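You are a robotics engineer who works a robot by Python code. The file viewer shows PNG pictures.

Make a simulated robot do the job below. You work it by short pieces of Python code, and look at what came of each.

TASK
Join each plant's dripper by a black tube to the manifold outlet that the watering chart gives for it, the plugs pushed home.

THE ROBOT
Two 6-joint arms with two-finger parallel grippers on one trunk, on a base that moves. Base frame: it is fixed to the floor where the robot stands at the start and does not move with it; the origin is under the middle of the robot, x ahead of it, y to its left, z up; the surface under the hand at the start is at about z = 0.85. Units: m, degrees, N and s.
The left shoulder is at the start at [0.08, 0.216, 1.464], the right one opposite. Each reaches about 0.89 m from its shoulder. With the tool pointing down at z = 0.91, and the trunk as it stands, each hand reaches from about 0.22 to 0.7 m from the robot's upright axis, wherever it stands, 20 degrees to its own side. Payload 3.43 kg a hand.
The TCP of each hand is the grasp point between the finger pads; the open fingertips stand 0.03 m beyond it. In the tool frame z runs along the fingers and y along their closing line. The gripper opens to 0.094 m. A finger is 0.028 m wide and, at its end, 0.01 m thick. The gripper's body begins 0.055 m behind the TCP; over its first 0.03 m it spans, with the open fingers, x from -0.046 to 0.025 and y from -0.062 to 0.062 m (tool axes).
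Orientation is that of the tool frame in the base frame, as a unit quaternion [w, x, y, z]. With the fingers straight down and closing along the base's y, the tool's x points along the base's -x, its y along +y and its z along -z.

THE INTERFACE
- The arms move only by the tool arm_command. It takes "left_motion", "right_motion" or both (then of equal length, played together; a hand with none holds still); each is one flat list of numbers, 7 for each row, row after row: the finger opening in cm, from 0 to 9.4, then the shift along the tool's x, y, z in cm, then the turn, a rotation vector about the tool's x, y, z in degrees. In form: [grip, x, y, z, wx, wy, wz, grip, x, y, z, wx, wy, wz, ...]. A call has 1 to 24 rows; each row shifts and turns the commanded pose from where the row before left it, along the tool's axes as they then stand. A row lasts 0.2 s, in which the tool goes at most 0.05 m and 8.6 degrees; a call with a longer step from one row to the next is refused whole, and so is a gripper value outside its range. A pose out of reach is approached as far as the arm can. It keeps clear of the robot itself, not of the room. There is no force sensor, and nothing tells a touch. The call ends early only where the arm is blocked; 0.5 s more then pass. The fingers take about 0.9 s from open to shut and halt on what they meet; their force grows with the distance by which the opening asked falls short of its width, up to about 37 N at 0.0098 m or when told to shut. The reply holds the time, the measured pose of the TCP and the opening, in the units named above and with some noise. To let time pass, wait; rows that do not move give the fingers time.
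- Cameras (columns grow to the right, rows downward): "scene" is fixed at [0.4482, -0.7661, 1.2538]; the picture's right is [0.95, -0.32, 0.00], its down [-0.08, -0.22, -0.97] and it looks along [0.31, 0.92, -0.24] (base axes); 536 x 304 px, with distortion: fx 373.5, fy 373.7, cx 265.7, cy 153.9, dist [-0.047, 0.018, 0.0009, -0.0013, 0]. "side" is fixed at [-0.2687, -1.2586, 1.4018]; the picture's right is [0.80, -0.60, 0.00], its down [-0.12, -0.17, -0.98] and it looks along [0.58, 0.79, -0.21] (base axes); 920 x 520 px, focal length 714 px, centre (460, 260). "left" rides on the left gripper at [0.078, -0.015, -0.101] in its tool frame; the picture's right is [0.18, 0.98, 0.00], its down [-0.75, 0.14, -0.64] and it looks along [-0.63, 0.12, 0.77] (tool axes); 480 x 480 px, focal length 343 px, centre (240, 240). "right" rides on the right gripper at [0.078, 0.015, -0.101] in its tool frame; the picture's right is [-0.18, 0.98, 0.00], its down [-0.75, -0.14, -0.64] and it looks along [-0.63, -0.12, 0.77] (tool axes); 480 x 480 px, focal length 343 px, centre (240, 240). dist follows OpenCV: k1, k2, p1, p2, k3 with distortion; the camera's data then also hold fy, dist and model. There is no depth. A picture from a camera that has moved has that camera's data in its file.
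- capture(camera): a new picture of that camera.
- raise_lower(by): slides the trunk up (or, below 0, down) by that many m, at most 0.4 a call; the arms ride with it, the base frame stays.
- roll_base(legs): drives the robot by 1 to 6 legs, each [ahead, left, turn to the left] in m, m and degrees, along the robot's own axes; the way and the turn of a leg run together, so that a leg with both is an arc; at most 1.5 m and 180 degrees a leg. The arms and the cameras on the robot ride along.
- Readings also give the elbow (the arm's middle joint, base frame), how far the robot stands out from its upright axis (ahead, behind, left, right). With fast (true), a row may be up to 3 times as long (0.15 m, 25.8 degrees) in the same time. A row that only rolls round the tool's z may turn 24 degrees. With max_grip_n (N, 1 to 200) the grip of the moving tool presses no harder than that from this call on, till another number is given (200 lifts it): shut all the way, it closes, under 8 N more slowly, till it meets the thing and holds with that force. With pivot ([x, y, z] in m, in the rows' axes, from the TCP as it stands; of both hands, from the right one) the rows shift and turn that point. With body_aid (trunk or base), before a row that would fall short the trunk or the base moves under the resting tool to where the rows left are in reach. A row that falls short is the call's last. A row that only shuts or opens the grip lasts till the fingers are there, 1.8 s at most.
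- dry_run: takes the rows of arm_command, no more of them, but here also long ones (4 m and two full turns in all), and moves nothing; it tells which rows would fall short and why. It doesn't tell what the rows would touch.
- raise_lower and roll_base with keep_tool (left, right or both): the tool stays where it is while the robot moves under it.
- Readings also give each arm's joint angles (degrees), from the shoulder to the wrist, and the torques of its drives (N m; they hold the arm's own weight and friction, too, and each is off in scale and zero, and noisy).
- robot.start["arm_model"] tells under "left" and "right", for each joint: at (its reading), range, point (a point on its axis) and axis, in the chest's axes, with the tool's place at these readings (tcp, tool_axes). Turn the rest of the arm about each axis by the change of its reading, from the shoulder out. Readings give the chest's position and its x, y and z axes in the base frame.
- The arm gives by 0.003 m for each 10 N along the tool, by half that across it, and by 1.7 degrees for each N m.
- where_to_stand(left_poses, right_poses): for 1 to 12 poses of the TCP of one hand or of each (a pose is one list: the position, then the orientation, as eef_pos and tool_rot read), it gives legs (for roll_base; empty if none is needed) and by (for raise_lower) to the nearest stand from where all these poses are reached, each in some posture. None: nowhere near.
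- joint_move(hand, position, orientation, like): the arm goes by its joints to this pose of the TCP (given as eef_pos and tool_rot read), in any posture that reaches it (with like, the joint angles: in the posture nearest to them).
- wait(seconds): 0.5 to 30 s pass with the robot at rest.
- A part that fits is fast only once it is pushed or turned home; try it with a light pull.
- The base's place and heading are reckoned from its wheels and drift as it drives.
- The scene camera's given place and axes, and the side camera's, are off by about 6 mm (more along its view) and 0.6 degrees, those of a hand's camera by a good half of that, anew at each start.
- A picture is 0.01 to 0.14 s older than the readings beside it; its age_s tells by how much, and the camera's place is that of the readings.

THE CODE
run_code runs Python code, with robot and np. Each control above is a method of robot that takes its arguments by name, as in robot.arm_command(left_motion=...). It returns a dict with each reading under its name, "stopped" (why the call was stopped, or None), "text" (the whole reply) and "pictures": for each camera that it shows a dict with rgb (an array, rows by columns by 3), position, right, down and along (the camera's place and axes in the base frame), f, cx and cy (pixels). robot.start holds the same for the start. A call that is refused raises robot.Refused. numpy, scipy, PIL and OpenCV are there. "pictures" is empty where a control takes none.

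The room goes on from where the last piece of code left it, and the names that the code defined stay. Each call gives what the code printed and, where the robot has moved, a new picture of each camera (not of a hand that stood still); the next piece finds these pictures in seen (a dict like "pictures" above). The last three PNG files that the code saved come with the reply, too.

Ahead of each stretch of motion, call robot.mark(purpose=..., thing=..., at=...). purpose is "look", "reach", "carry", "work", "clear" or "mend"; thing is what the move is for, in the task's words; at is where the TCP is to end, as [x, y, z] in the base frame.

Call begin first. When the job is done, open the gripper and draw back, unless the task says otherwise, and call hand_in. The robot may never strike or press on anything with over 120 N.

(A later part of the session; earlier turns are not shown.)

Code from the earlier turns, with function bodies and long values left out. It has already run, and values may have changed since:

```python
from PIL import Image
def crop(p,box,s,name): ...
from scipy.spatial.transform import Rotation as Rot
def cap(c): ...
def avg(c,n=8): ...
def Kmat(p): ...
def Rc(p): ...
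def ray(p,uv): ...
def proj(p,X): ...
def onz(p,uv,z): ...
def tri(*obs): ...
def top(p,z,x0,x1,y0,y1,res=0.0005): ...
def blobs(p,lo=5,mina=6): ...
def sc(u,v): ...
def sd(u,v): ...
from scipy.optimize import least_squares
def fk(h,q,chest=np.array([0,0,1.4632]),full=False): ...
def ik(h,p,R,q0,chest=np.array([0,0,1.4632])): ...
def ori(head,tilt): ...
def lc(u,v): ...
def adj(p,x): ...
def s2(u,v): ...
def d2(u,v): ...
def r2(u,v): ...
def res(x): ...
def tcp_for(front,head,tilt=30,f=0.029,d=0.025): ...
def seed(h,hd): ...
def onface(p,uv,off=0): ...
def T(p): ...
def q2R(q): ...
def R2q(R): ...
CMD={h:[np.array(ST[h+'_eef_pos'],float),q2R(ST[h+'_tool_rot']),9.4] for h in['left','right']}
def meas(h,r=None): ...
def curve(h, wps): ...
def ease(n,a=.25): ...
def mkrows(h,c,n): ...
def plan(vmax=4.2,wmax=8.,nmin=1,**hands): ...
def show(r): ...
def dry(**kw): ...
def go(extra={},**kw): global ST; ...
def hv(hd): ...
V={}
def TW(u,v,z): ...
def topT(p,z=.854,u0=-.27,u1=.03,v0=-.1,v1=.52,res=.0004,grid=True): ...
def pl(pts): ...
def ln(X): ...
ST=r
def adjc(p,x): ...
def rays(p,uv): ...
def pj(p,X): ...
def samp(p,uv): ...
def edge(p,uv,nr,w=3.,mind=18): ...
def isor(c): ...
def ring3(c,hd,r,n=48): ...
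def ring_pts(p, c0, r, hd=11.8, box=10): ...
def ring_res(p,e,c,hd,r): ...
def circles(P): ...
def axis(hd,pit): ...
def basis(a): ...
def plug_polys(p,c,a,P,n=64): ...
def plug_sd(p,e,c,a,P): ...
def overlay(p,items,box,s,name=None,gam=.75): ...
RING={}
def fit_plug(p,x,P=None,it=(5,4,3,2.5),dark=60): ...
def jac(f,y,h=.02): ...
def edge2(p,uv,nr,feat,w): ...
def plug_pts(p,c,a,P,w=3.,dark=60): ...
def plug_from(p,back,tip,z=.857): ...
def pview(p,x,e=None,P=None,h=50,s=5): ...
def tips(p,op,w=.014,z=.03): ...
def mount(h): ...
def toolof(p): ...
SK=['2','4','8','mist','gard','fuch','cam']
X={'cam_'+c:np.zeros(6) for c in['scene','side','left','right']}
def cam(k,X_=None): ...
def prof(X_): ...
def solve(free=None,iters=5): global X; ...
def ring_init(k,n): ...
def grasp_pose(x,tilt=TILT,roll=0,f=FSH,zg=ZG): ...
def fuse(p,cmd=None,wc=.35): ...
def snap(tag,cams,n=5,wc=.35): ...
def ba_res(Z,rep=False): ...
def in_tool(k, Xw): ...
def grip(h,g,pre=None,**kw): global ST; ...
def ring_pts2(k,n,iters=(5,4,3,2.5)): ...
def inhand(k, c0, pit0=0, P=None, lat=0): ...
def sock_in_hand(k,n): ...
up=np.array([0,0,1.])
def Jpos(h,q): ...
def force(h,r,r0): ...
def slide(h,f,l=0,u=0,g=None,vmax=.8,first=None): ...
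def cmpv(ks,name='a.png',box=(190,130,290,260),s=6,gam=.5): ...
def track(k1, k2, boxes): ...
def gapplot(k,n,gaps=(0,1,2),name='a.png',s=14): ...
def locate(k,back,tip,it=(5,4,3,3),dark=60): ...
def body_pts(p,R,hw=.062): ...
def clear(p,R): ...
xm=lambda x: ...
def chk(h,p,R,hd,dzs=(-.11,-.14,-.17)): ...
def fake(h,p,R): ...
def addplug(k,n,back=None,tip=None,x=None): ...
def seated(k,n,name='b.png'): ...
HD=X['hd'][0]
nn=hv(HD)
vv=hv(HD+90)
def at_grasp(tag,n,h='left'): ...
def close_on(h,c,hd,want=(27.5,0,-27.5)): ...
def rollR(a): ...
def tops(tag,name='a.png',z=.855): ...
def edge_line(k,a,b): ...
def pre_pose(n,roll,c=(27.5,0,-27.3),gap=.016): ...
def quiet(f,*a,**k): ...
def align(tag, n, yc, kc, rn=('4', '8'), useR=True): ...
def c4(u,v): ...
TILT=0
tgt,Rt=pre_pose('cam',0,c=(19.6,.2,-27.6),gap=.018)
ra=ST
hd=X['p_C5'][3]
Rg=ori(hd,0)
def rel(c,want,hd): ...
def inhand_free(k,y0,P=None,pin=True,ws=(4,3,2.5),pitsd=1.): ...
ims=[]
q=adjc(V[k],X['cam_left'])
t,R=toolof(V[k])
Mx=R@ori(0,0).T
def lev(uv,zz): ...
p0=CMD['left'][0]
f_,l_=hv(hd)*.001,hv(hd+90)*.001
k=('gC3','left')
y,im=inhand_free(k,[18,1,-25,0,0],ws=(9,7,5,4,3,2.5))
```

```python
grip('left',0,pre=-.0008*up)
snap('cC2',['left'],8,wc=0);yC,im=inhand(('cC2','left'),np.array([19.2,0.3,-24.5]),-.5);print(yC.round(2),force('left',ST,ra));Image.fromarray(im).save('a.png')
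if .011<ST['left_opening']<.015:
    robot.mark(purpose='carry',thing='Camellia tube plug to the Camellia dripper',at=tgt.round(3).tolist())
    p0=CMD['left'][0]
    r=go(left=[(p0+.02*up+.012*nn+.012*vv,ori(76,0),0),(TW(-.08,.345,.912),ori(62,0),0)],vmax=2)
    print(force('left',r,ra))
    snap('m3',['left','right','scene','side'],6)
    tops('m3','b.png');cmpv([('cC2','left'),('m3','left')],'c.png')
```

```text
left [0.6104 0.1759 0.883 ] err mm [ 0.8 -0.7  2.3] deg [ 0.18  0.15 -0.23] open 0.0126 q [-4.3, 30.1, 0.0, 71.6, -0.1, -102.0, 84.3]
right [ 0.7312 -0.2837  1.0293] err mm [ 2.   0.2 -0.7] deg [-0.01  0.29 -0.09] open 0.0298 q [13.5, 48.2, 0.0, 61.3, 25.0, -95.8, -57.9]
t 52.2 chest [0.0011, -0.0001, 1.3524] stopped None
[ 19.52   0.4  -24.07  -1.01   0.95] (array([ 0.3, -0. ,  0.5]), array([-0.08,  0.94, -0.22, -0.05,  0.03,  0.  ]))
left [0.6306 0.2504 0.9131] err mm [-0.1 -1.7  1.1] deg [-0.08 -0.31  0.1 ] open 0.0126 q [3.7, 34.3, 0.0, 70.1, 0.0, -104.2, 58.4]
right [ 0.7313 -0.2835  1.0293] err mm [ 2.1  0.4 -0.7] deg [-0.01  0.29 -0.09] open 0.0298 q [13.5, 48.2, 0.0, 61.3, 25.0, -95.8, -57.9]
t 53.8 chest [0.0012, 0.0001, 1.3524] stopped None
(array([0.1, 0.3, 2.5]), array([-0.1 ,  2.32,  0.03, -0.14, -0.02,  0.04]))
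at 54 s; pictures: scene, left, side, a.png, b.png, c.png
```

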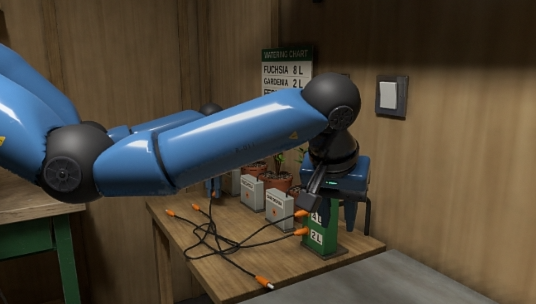

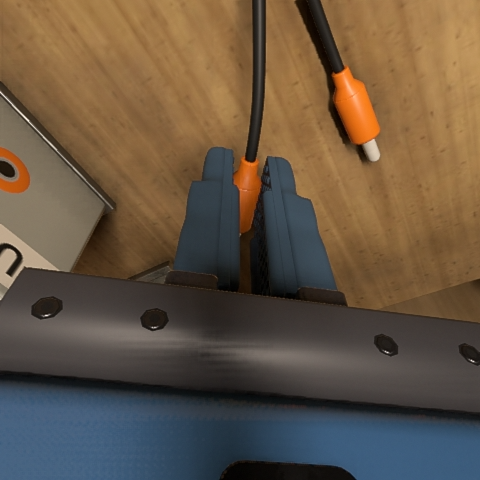

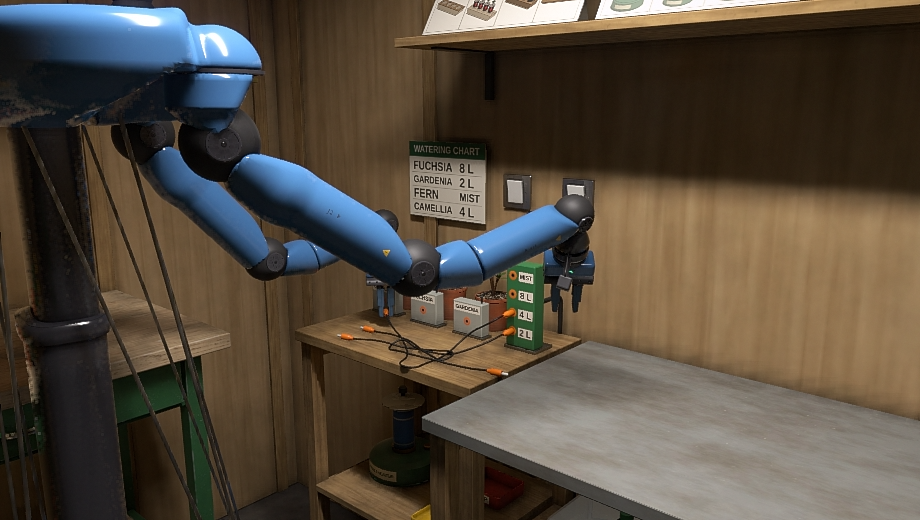

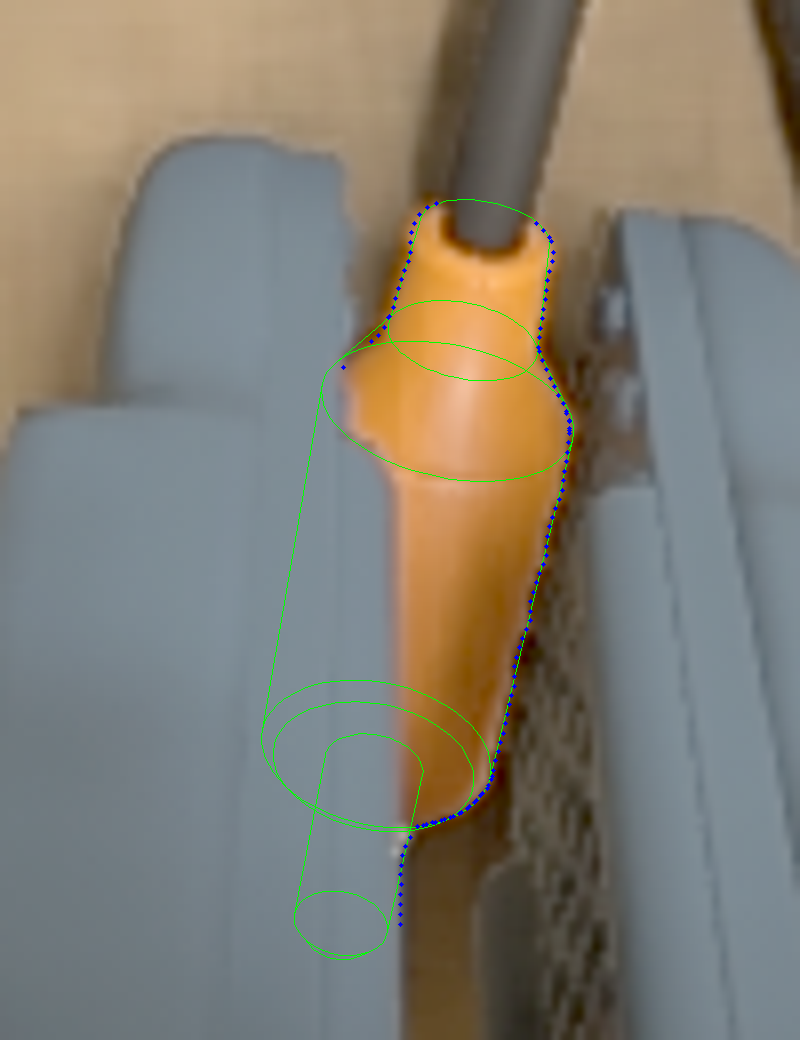

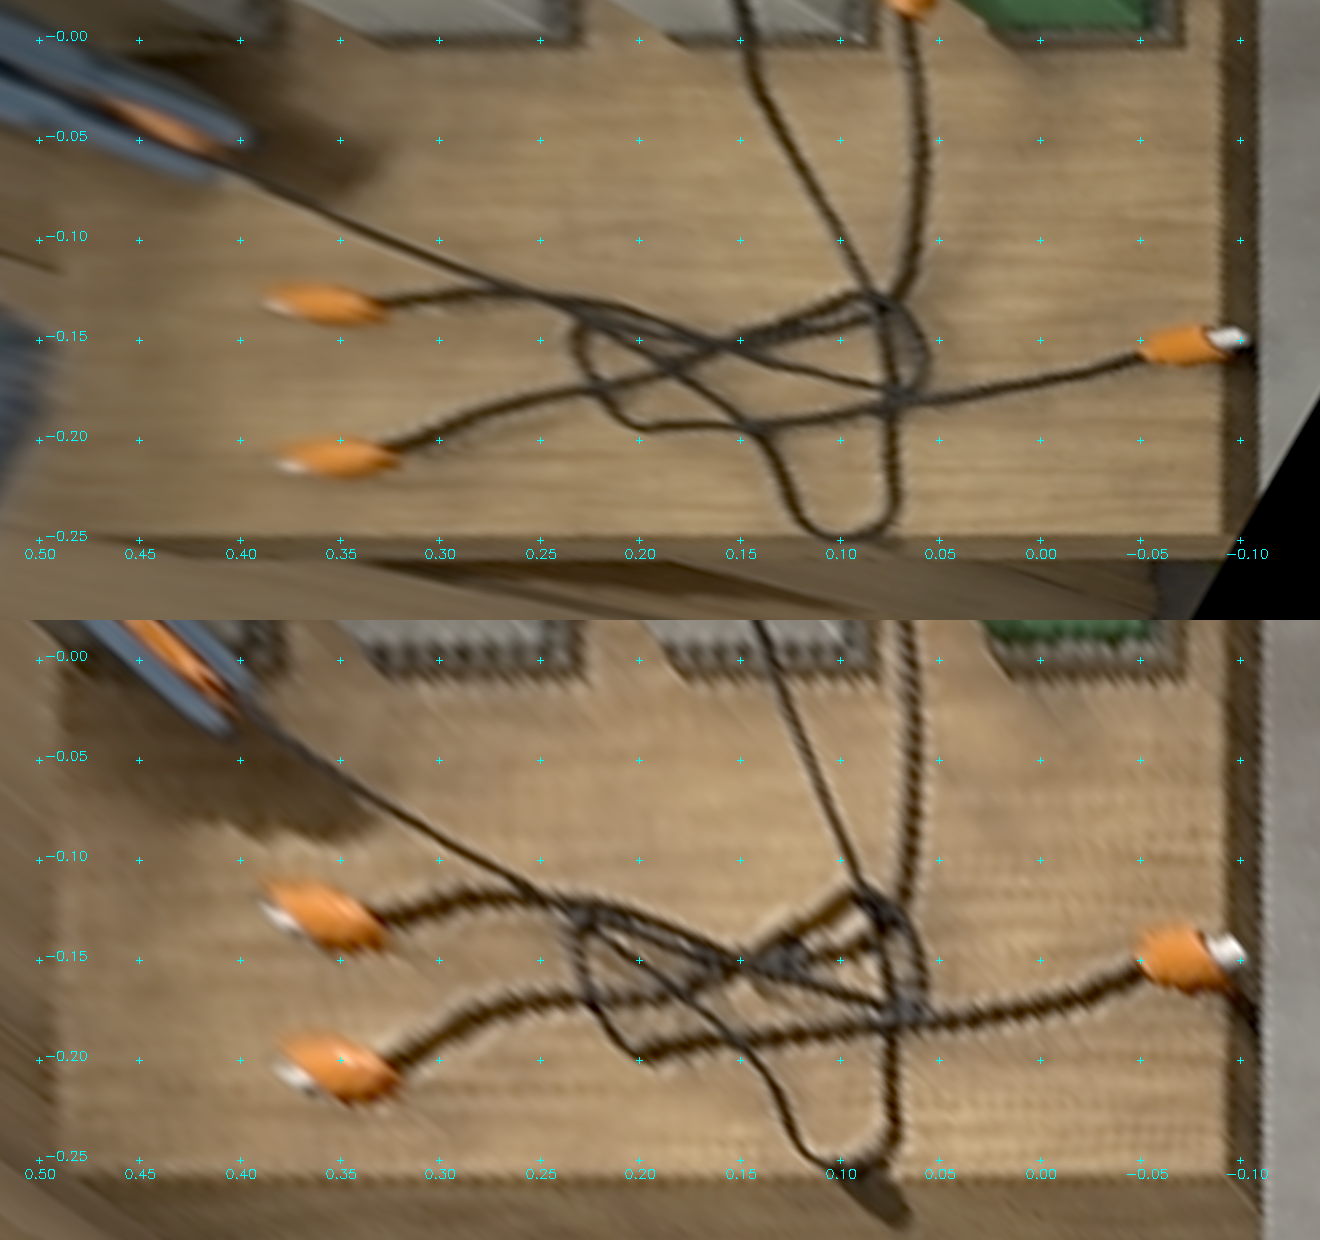

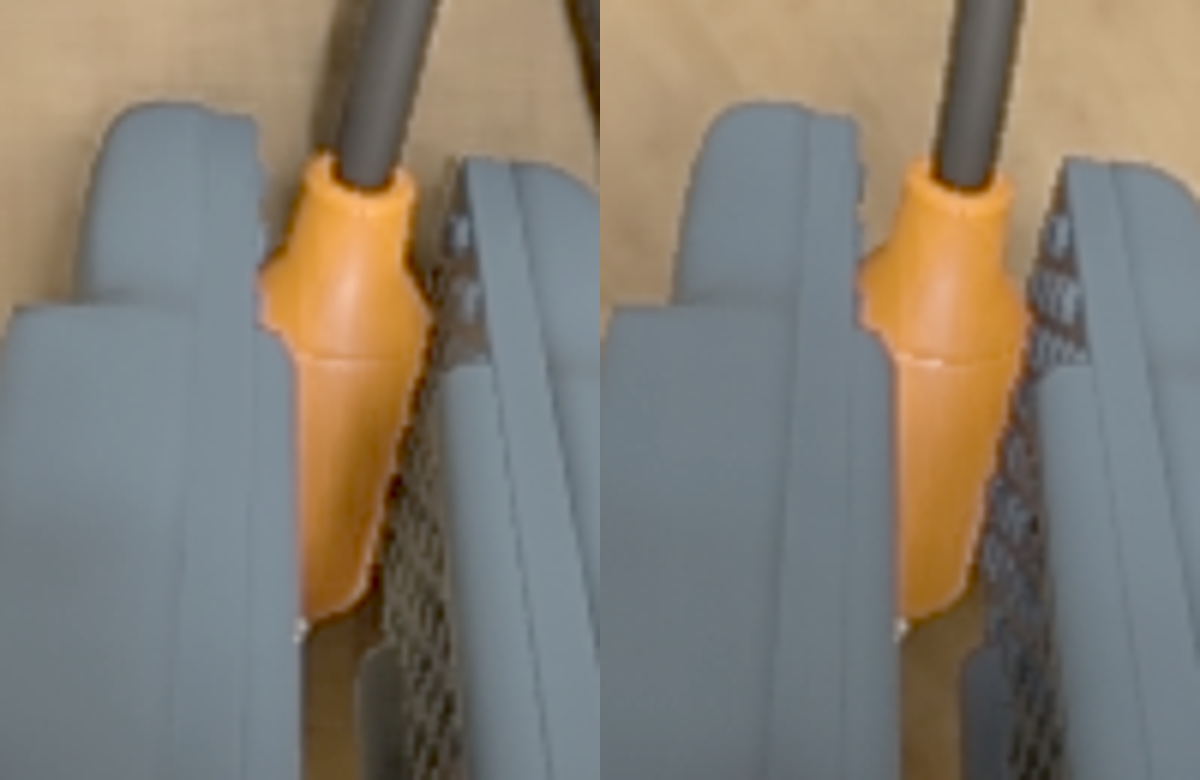

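```python
tgt,Rt=pre_pose('cam',0,c=(19.5,.3,-24.3),gap=.010);tgt=tgt-.001*up
r0=go(left=[(TW(-.066,.41,.914),ori(32,0),0),(tgt,Rt,0)],vmax=1.8)
print(force('left',r0,ra))
snap('ica',['left','right','scene','side'],8,wc=.2)
tops('ica','b.png');cmpv([('cC2','left'),('ica','left')],'c.png',box=(190,130,290,310),s=5)
```

```text
left [0.6487 0.3508 0.9151] err mm [-0.1 -0.5  2. ] deg [ 0.14 -0.22 -0.02] open 0.0126 q [13.3, 40.5, 0.0, 59.2, -0.1, -99.5, -1.8]
right [ 0.7312 -0.2837  1.0293] err mm [ 2.   0.2 -0.7] deg [-0.01  0.29 -0.09] open 0.0298 q [13.5, 48.2, 0.0, 61.3, 24.9, -95.8, -57.9]
t 56.4 chest [0.0011, -0.0001, 1.3524] stopped None
(array([-0.3,  0.7,  4.3]), array([ 0.3 ,  4.07, -0.22, -0.18, -0.1 ,  0.01]))
at 56 s; pictures: scene, left, side, b.png, c.png
```

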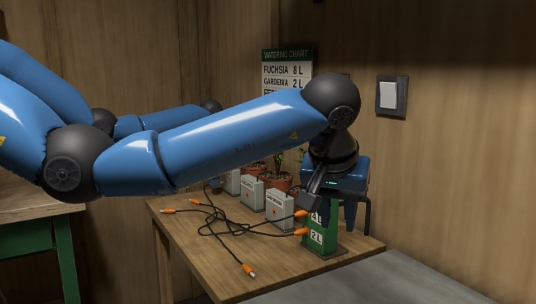

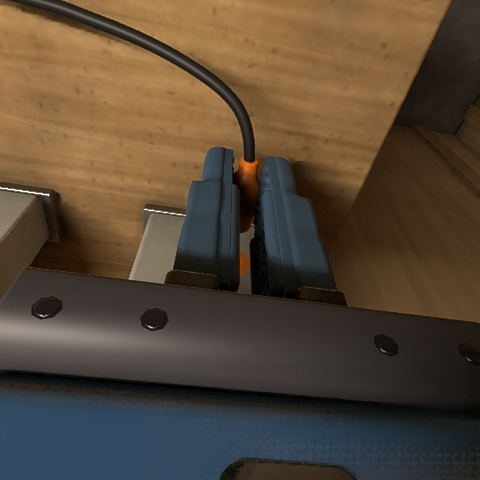

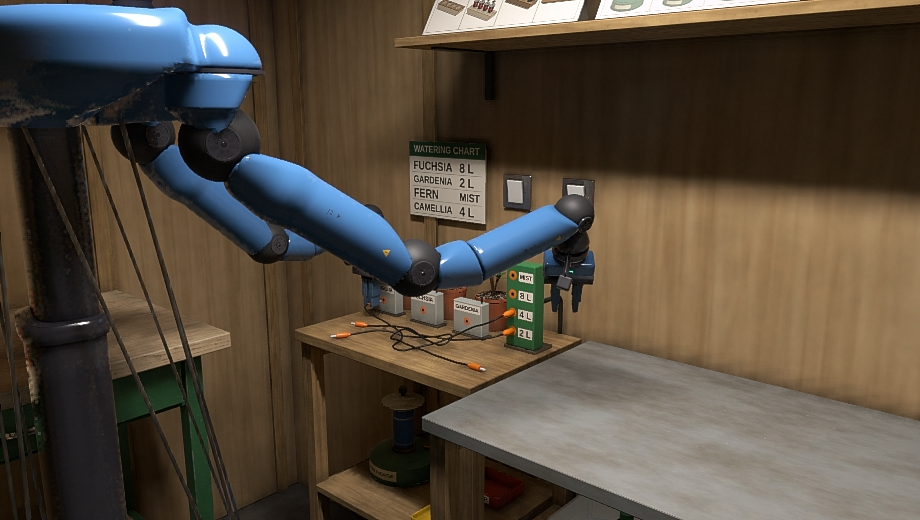

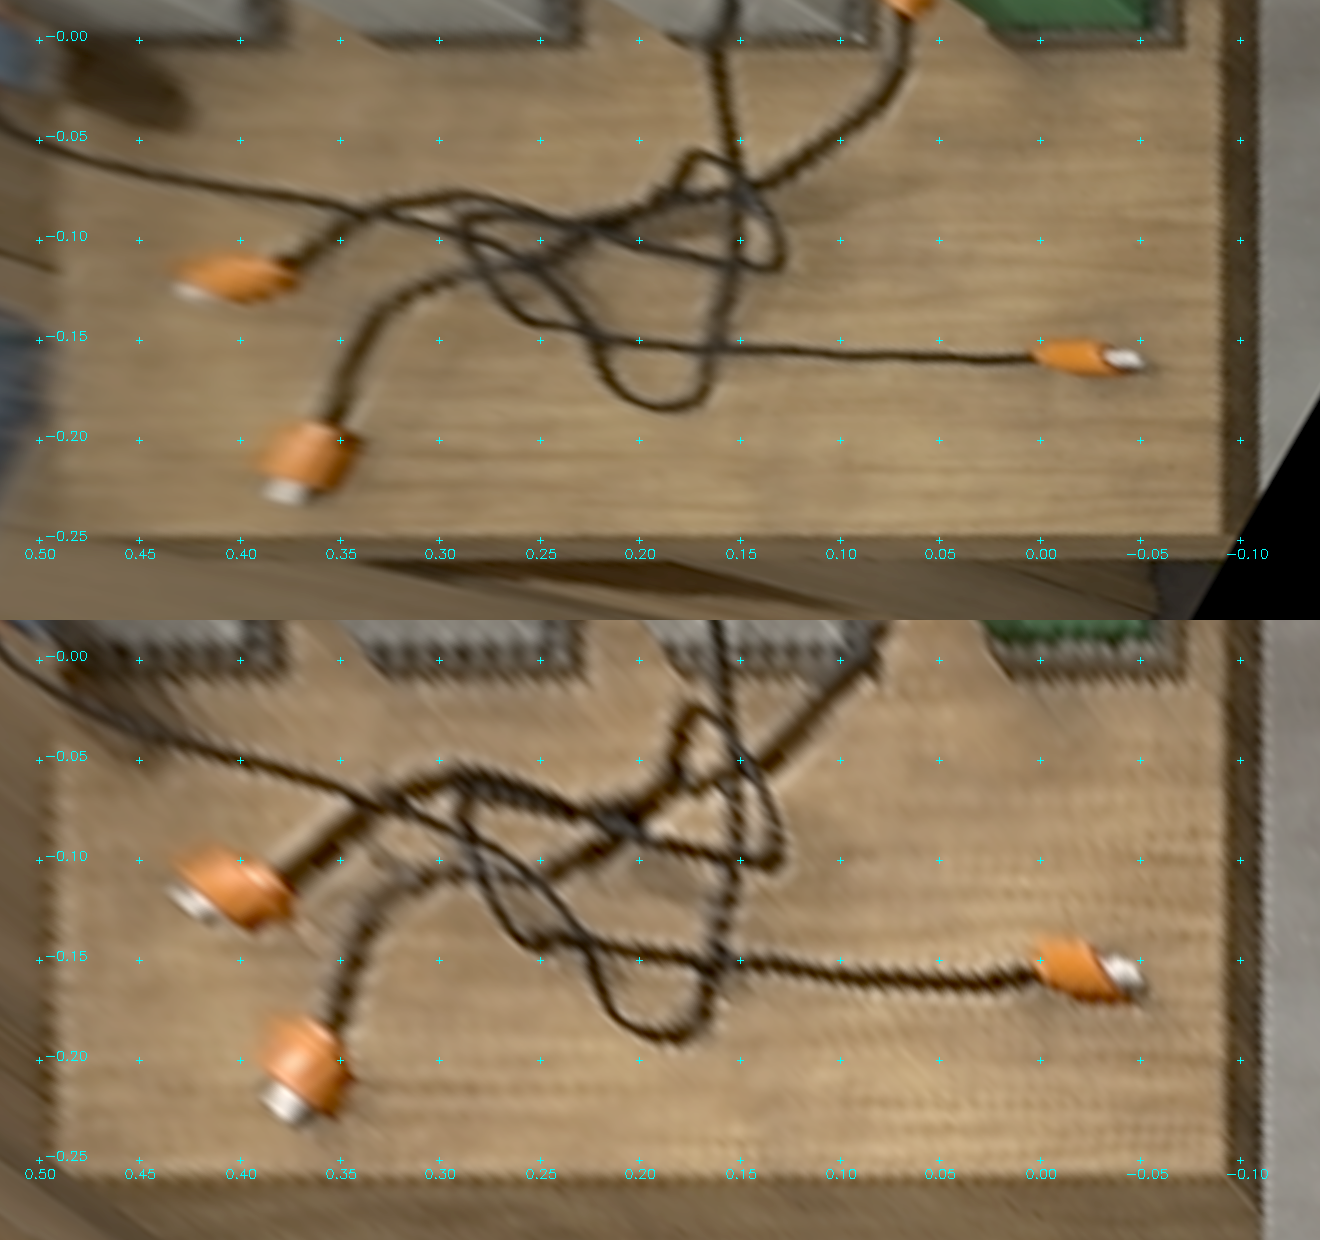

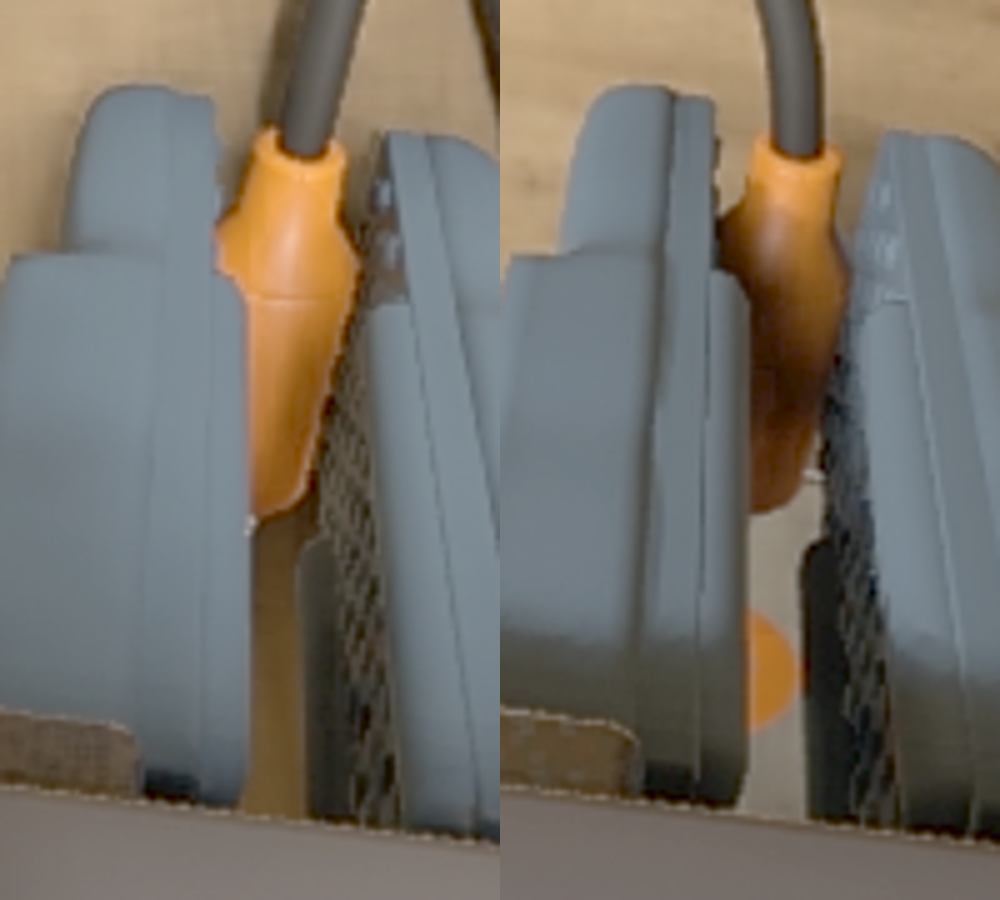

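```python
def isor(c): return (c[:,1]<.72*c[:,0])&(c[:,2]<.55*c[:,0])&(c[:,0]>30)
def body_only(p,c,a,P,w):
    e=plug_pts(p,c,a,P,w);sdv=plug_sd(p,e,c,a,P);return e[sdv[:4].min(0)<=sdv[4:].min(0)+.05] if len(e) else e
def inhand2(k,y0,sd=(.4,.6,.8,2,.7),gain=1.6):
    P=prof(X);q=adjc(V[k],X['cam_'+k[1]]);q['rgb']=(255*(q['rgb']/255.)**.7).astype(np.uint8);t,R=toolof(V[k]);Mx=R@ori(0,TILT).T
    def pose(y): return t+Mx@y[:3]*.001,Mx@axis(y[4],y[3])
    y=np.array(y0,float);y0=y.copy()
    for w in(4,3,2.5):
        c,a=pose(y);e=body_only(q,c,a,P,w)
        # leave out what the camera-side finger hides
        s=1 if k[1]=='left' else -1;ax=pj(q,[c-.03*a,c]);side=s*np.cross(ax[1]-ax[0],e-ax[0])<0;e=e[side|(e[:,1]<174)]
        f=lambda y:np.r_[plug_sd(q,e,*pose(y),P).min(0)/.3/np.sqrt(len(e)/8),(y-y0)/sd]
        y=least_squares(f,y,jac=lambda y:jac(f,y),loss='soft_l1').x
    c,a=pose(y);return y,overlay(q,[(h,(0,255,0),1) for h in plug_polys(q,c,a,P)]+[(e,(0,0,255),0)],(200,140,290,290),6,gam=.8)
import warnings;warnings.simplefilter('ignore')
y1,i1=inhand2(('cC2','left'),[19.3,.2,-24.6,-.8,0]);y2,i2=inhand2(('m3','left'),y1);y3,i3=inhand2(('ica','left'),y1*[1,0,1,1,0]);print(y1.round(2),y2.round(2),y3.round(2))
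Image.fromarray(np.hstack([i1,i2,i3])).save('b.png')
k=('ica','left');RING[k,'cam']=ring_pts2(k,'cam');print(len(RING[k,'cam']),sock_in_hand(k,'cam').round(2))
RING[k,'cam']=ring_pts2(k,'cam');quiet(solve,lambda q:q in(('v',k),'s_cam'),3);s=sock_in_hand(k,'cam');print('socket',s.round(2),X['v',k].round(2),X['s_cam'])
tip=y3[:3]+axis(y3[4],y3[3])*13.6;print('tip',tip.round(2),'to go',(s-tip).round(2))
p=cam(k);overlay(p,[(RING[k,'cam'],(0,0,255),0),(pj(p,ring3(X['s_cam']*.001,HD,X['rr'][1]*.001)),(0,255,255),1)],(200,220,280,300),8,'a.png');
```

```text
[ 19.11   0.88 -24.32  -1.81   1.8 ] [ 19.07   0.48 -24.01  -2.89   1.54] [ 19.18   0.03 -24.41  -3.73   0.95]
16 [ 42.84   0.7  -24.9 ]
socket [ 43.29   1.13 -24.34] [-0.03  0.02 -0.   -0.27 -0.65  0.08] [691.01988711 360.19256287 889.77135916]
tip [ 32.75   0.25 -25.29] to go [10.54  0.88  0.95]
at 56 s; pictures: b.png, a.png
```

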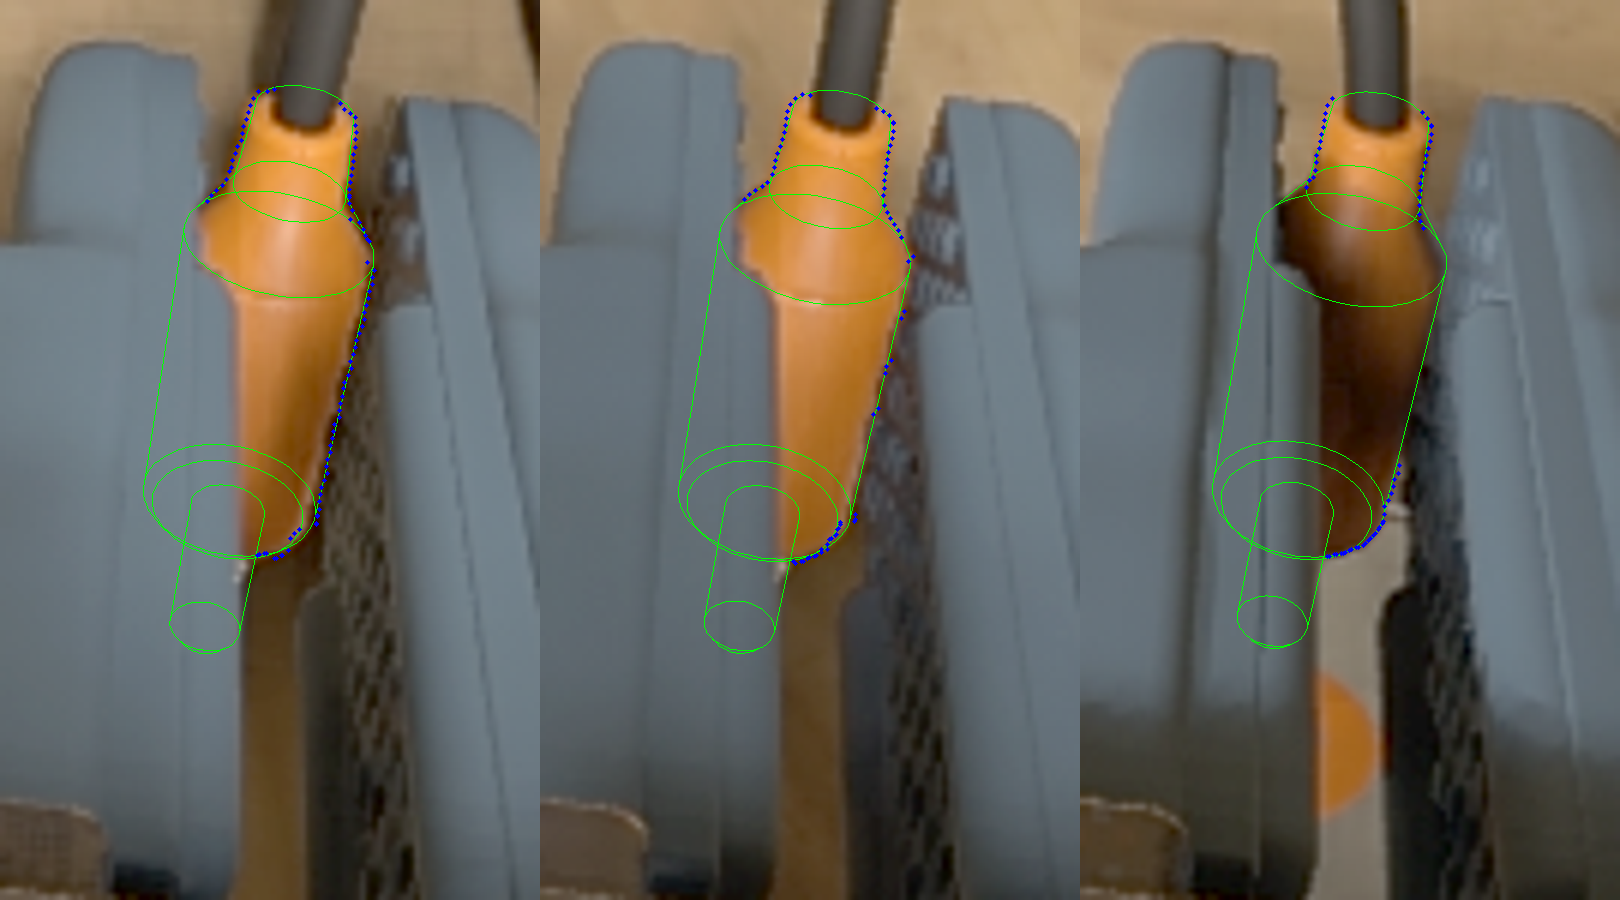

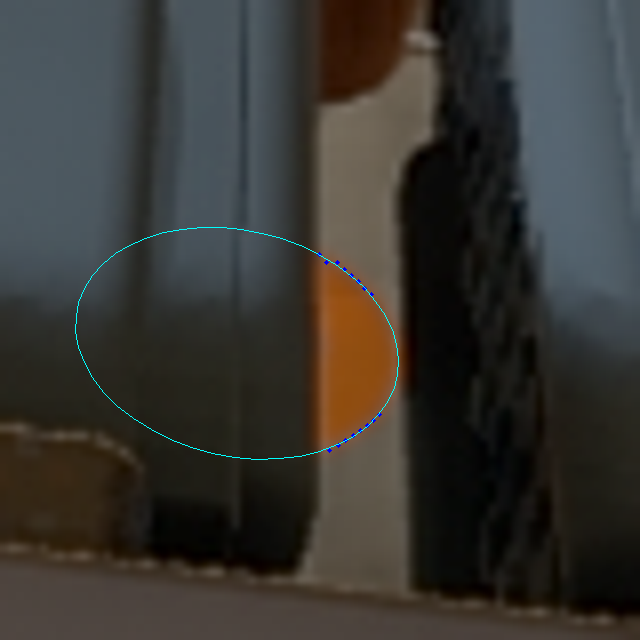

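```python
def enter(h,tipc,togo,dpit=0,depth=4.,dyaw=0):
    p,R,g=CMD[h];Mx=R@ori(0,TILT).T;tw=p+Mx@tipc*.001
    dR=Rot.from_rotvec(-vv*np.radians(dpit)+up*np.radians(dyaw)).as_matrix();d=Mx@togo*.001;f=d@nn;lat=d-f*nn
    base=tw+dR@(p-tw)+lat
    return go(vmax=.7,**{h:[(base+nn*f*.55,dR@R,g),(base+nn*(f+depth*.001),dR@R,g)]})
robot.mark(purpose='work',thing='push the plug into the Camellia dripper',at=(CMD['left'][0]+.024*nn).round(3).tolist())
r=enter('left',tip,np.array([10.5,.8,.8]),2.5)
print(force('left',r,r0));snap('icb',['left'],8,wc=0)
cmpv([('ica','left'),('icb','left')],'c.png',box=(190,130,290,310),s=5)
k=('icb','left');y4,i4=inhand2(k,y3);print(y4.round(2));RING[k,'cam']=ring_pts2(k,'cam');quiet(solve,lambda q:q==('v',k),3);s=sock_in_hand(k,'cam');print(len(RING.pop((k,'cam'))),'socket',s.round(2))
```

```text
left [0.6593 0.3533 0.9128] err mm [-2.5 -1.5  0.4] deg [ 0.2  -0.02  0.34] open 0.0126 q [13.3, 41.3, 0.0, 57.5, -0.1, -96.2, -1.7]
right [ 0.7308 -0.2837  1.0295] err mm [ 1.6  0.2 -0.5] deg [0.04 0.31 0.14] open 0.0298 q [13.5, 48.2, 0.0, 61.3, 24.9, -95.8, -57.9]
t 57.6 chest [0.0002, 0.0002, 1.3543] stopped None
(array([3.6, 0.3, 0.7]), array([ 0.26,  1.93,  1.  ,  0.02,  0.74, -0.1 ]))
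[ 19.16  -0.24 -23.81  -2.77   0.53]
5 socket [ 30.93  -0.03 -24.61]
at 58 s; pictures: scene, left, side, c.png
```

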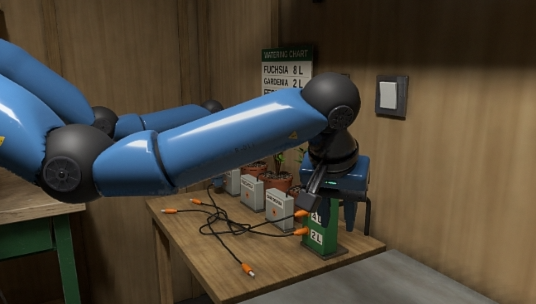

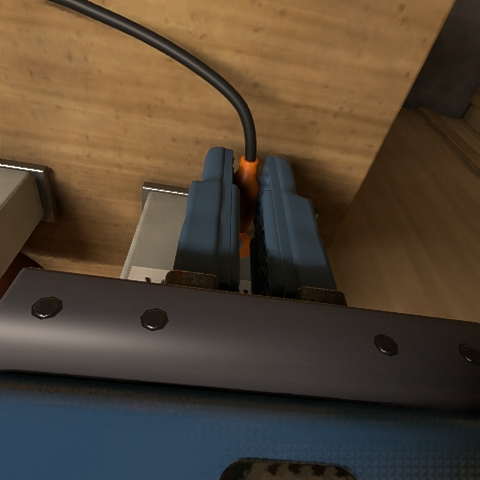

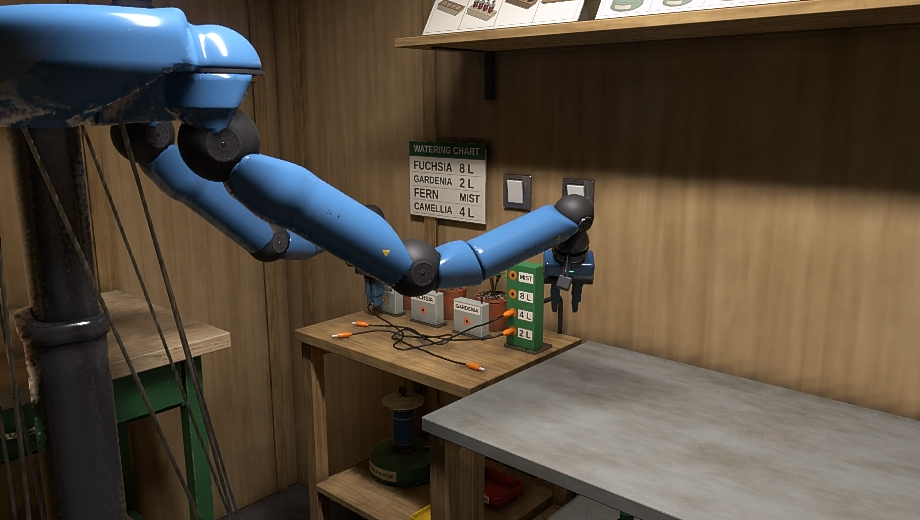

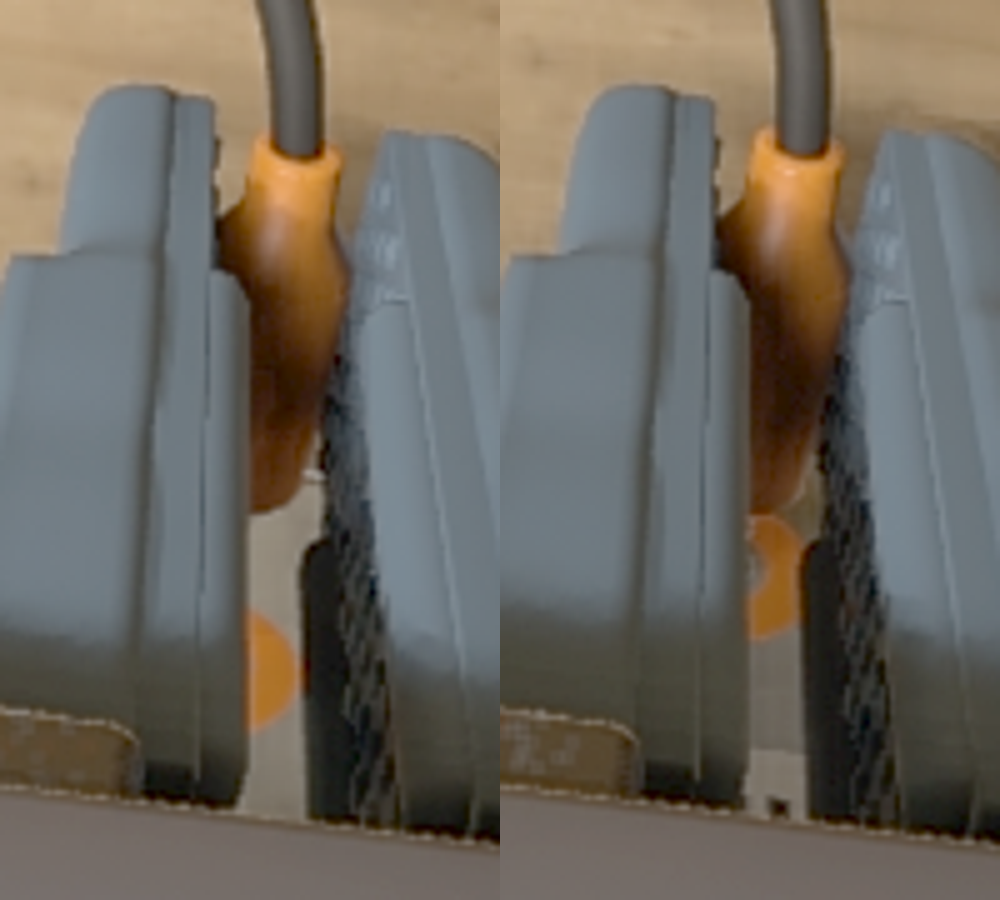

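```python
r=slide('left',6,vmax=.4)
print(force('left',r,r0));snap('icc',['left'],8,wc=0)
cmpv([('icb','left'),('icc','left')],'c.png',box=(190,130,290,310),s=5)
k=('icc','left');y5,i5=inhand2(k,y4);print(y5.round(2));RING[k,'cam']=ring_pts2(k,'cam');quiet(solve,lambda q:q==('v',k),3);s=sock_in_hand(k,'cam');print(len(RING.pop((k,'cam'))),'socket',s.round(2))
print(track(('ica','left'),('icb','left'),[(138,198,168,222)]),track(('icb','left'),k,[(136,176,166,200)]))
```

```text
left [0.6642 0.3545 0.9127] err mm [-3.5 -1.5  0.3] deg [0.17 0.33 0.22] open 0.0126 q [13.3, 42.7, 0.0, 55.0, -0.1, -95.4, -1.7]
right [ 0.7307 -0.2837  1.0297] err mm [ 1.5  0.2 -0.3] deg [0.04 0.31 0.14] open 0.0298 q [13.5, 48.2, 0.0, 61.3, 24.9, -95.8, -57.9]
t 58.3 chest [0.0001, 0.0002, 1.3543] stopped None
(array([ 7.4,  0.5, -0.6]), array([ 0.46,  2.72,  1.42,  0.03,  1.51, -0.07]))
[ 19.2   -0.38 -23.02  -1.73   0.32]
4 socket [ 25.92  -0.21 -23.9 ]
[[ -3.03784065 -21.92367578   0.91817147]] [[-0.38166019 -6.92207975  0.96908665]]
at 58 s; pictures: scene, left, side, c.png
```

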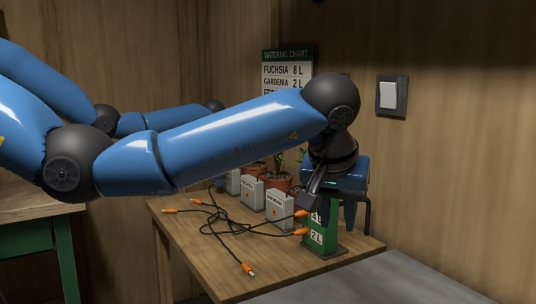

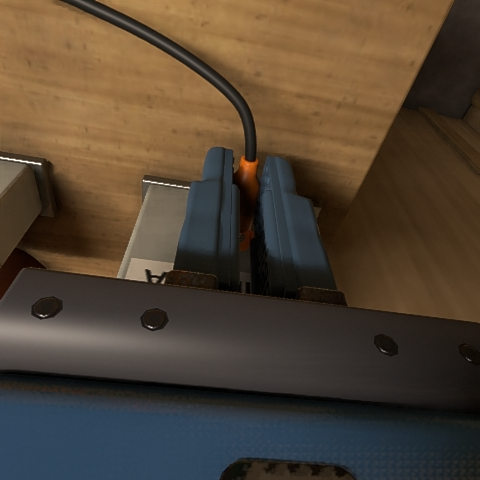

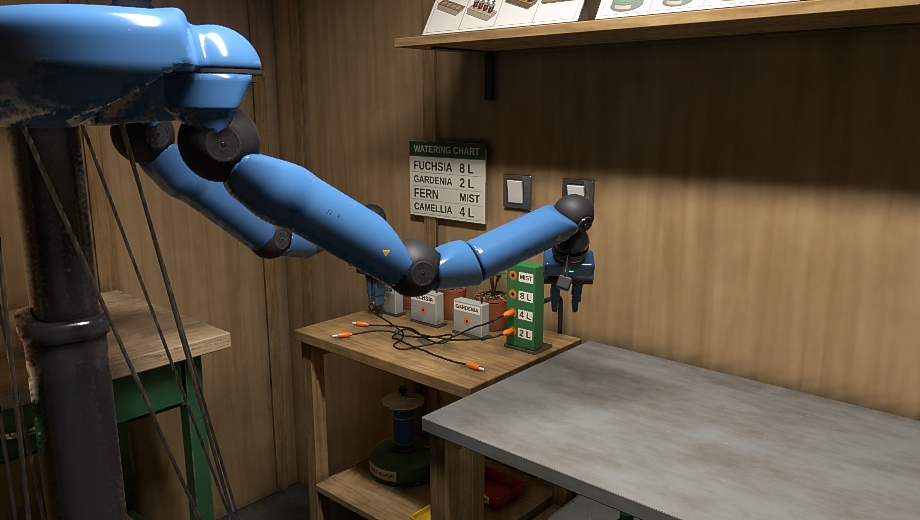

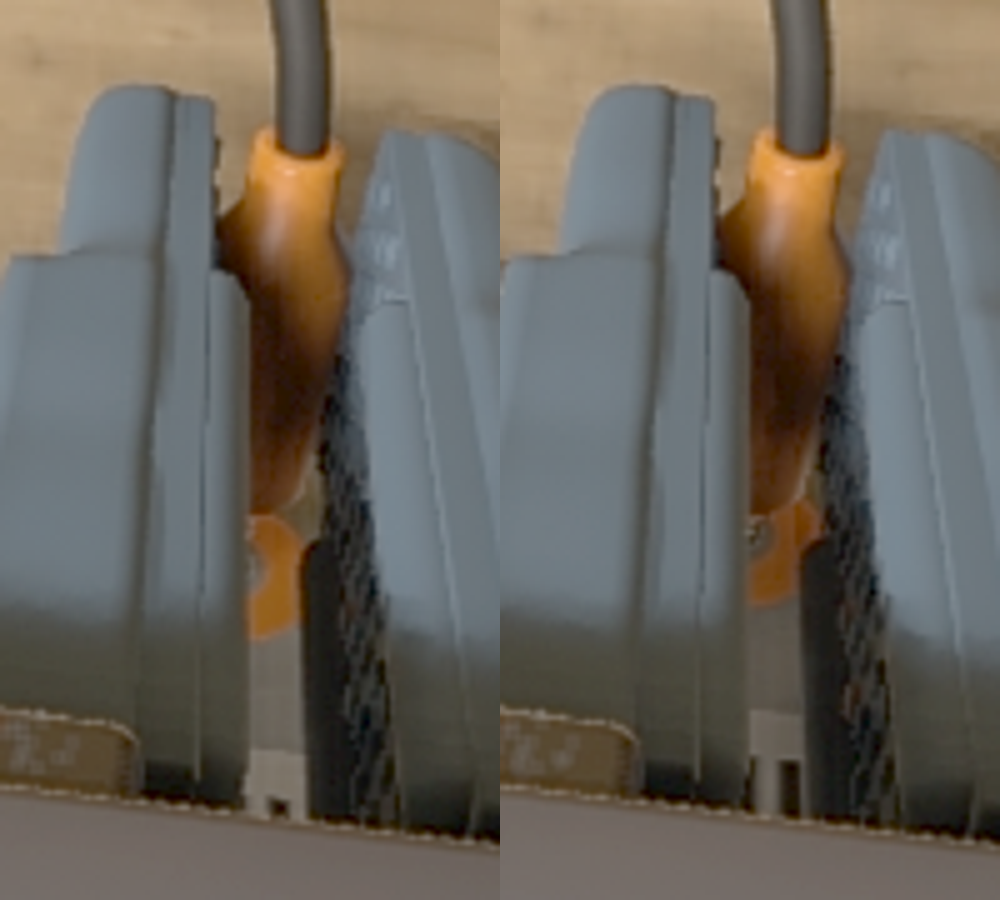

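```python
r=slide('left',11.5,vmax=.4)
print(force('left',r,r0));snap('icd',['left'],12,wc=0)
def ring_pts2(k,n,iters=(5,4,3,2.5)):
    p=dict(cam(k));p['rgb']=(255*(p['rgb']/255.)**.7);c=X['s_'+n]*.001;r=X['rr'][int(n not in SK[:4])]*.001;uv=pj(p,ring3(c,X['hd'][0],r,96));p0=cam(k)
    tg=np.roll(uv,-1,0)-np.roll(uv,1,0);nr=np.c_[tg[:,1],-tg[:,0]];nr/=np.linalg.norm(nr,axis=1,keepdims=True);nr*=np.sign(((uv-uv.mean(0))*nr).sum())
    for w in iters:
        e,ok,ci,co=edge(p0,uv,nr,w,mind=10);ci=samp(p0,e-2*nr);co=samp(p0,e+2*nr);co2=samp(p0,e+3.2*nr)
        if n in SK[:4]: bg=lambda c:(c[:,1]>1.2*c[:,0])&(c[:,1]>1.15*c[:,2])
        else: bg=lambda c:(c[:,1]>.75*c[:,0])&(c[:,2]<.92*c[:,0])&(c.sum(1)>.6*ci.sum(1))
        ok&=isor(ci)&bg(co)&bg(co2);ok&=np.roll(ok,1)&np.roll(ok,-1)
        t=((e-uv)*nr).sum(1);z=np.linalg.lstsq(np.r_[nr[ok],np.eye(2)*.2],np.r_[t[ok],0,0],rcond=None)[0];uv=uv+z
    return e[ok]
gapplot(('icd','left'),'cam');cmpv([('icc','left'),('icd','left')],'c.png',box=(190,130,290,310),s=5)
print(track(('icc','left'),('icd','left'),[(135,169,165,193)]))
```

```text
left [0.6707 0.3559 0.9141] err mm [-8.3 -2.4  1.7] deg [-0.01  1.    0.22] open 0.0126 q [13.3, 45.5, 0.0, 49.5, -0.2, -93.7, -1.6]
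right [ 0.7294 -0.2835  1.0306] err mm [0.2 0.4 0.6] deg [ 0.22 -0.    0.05] open 0.0298 q [13.5, 48.2, 0.0, 61.3, 24.9, -95.8, -57.9]
t 59.4 chest [-0.0036, -0.0012, 1.3532] stopped None
(array([19.6, -0.4, -1.1]), array([-0.68,  7.97,  3.84,  0.21,  4.  , -0.02]))
arc pts 0
[[ 0.32133502 -9.06658203  0.97075313]]
at 59 s; pictures: scene, left, side, a.png, c.png
```

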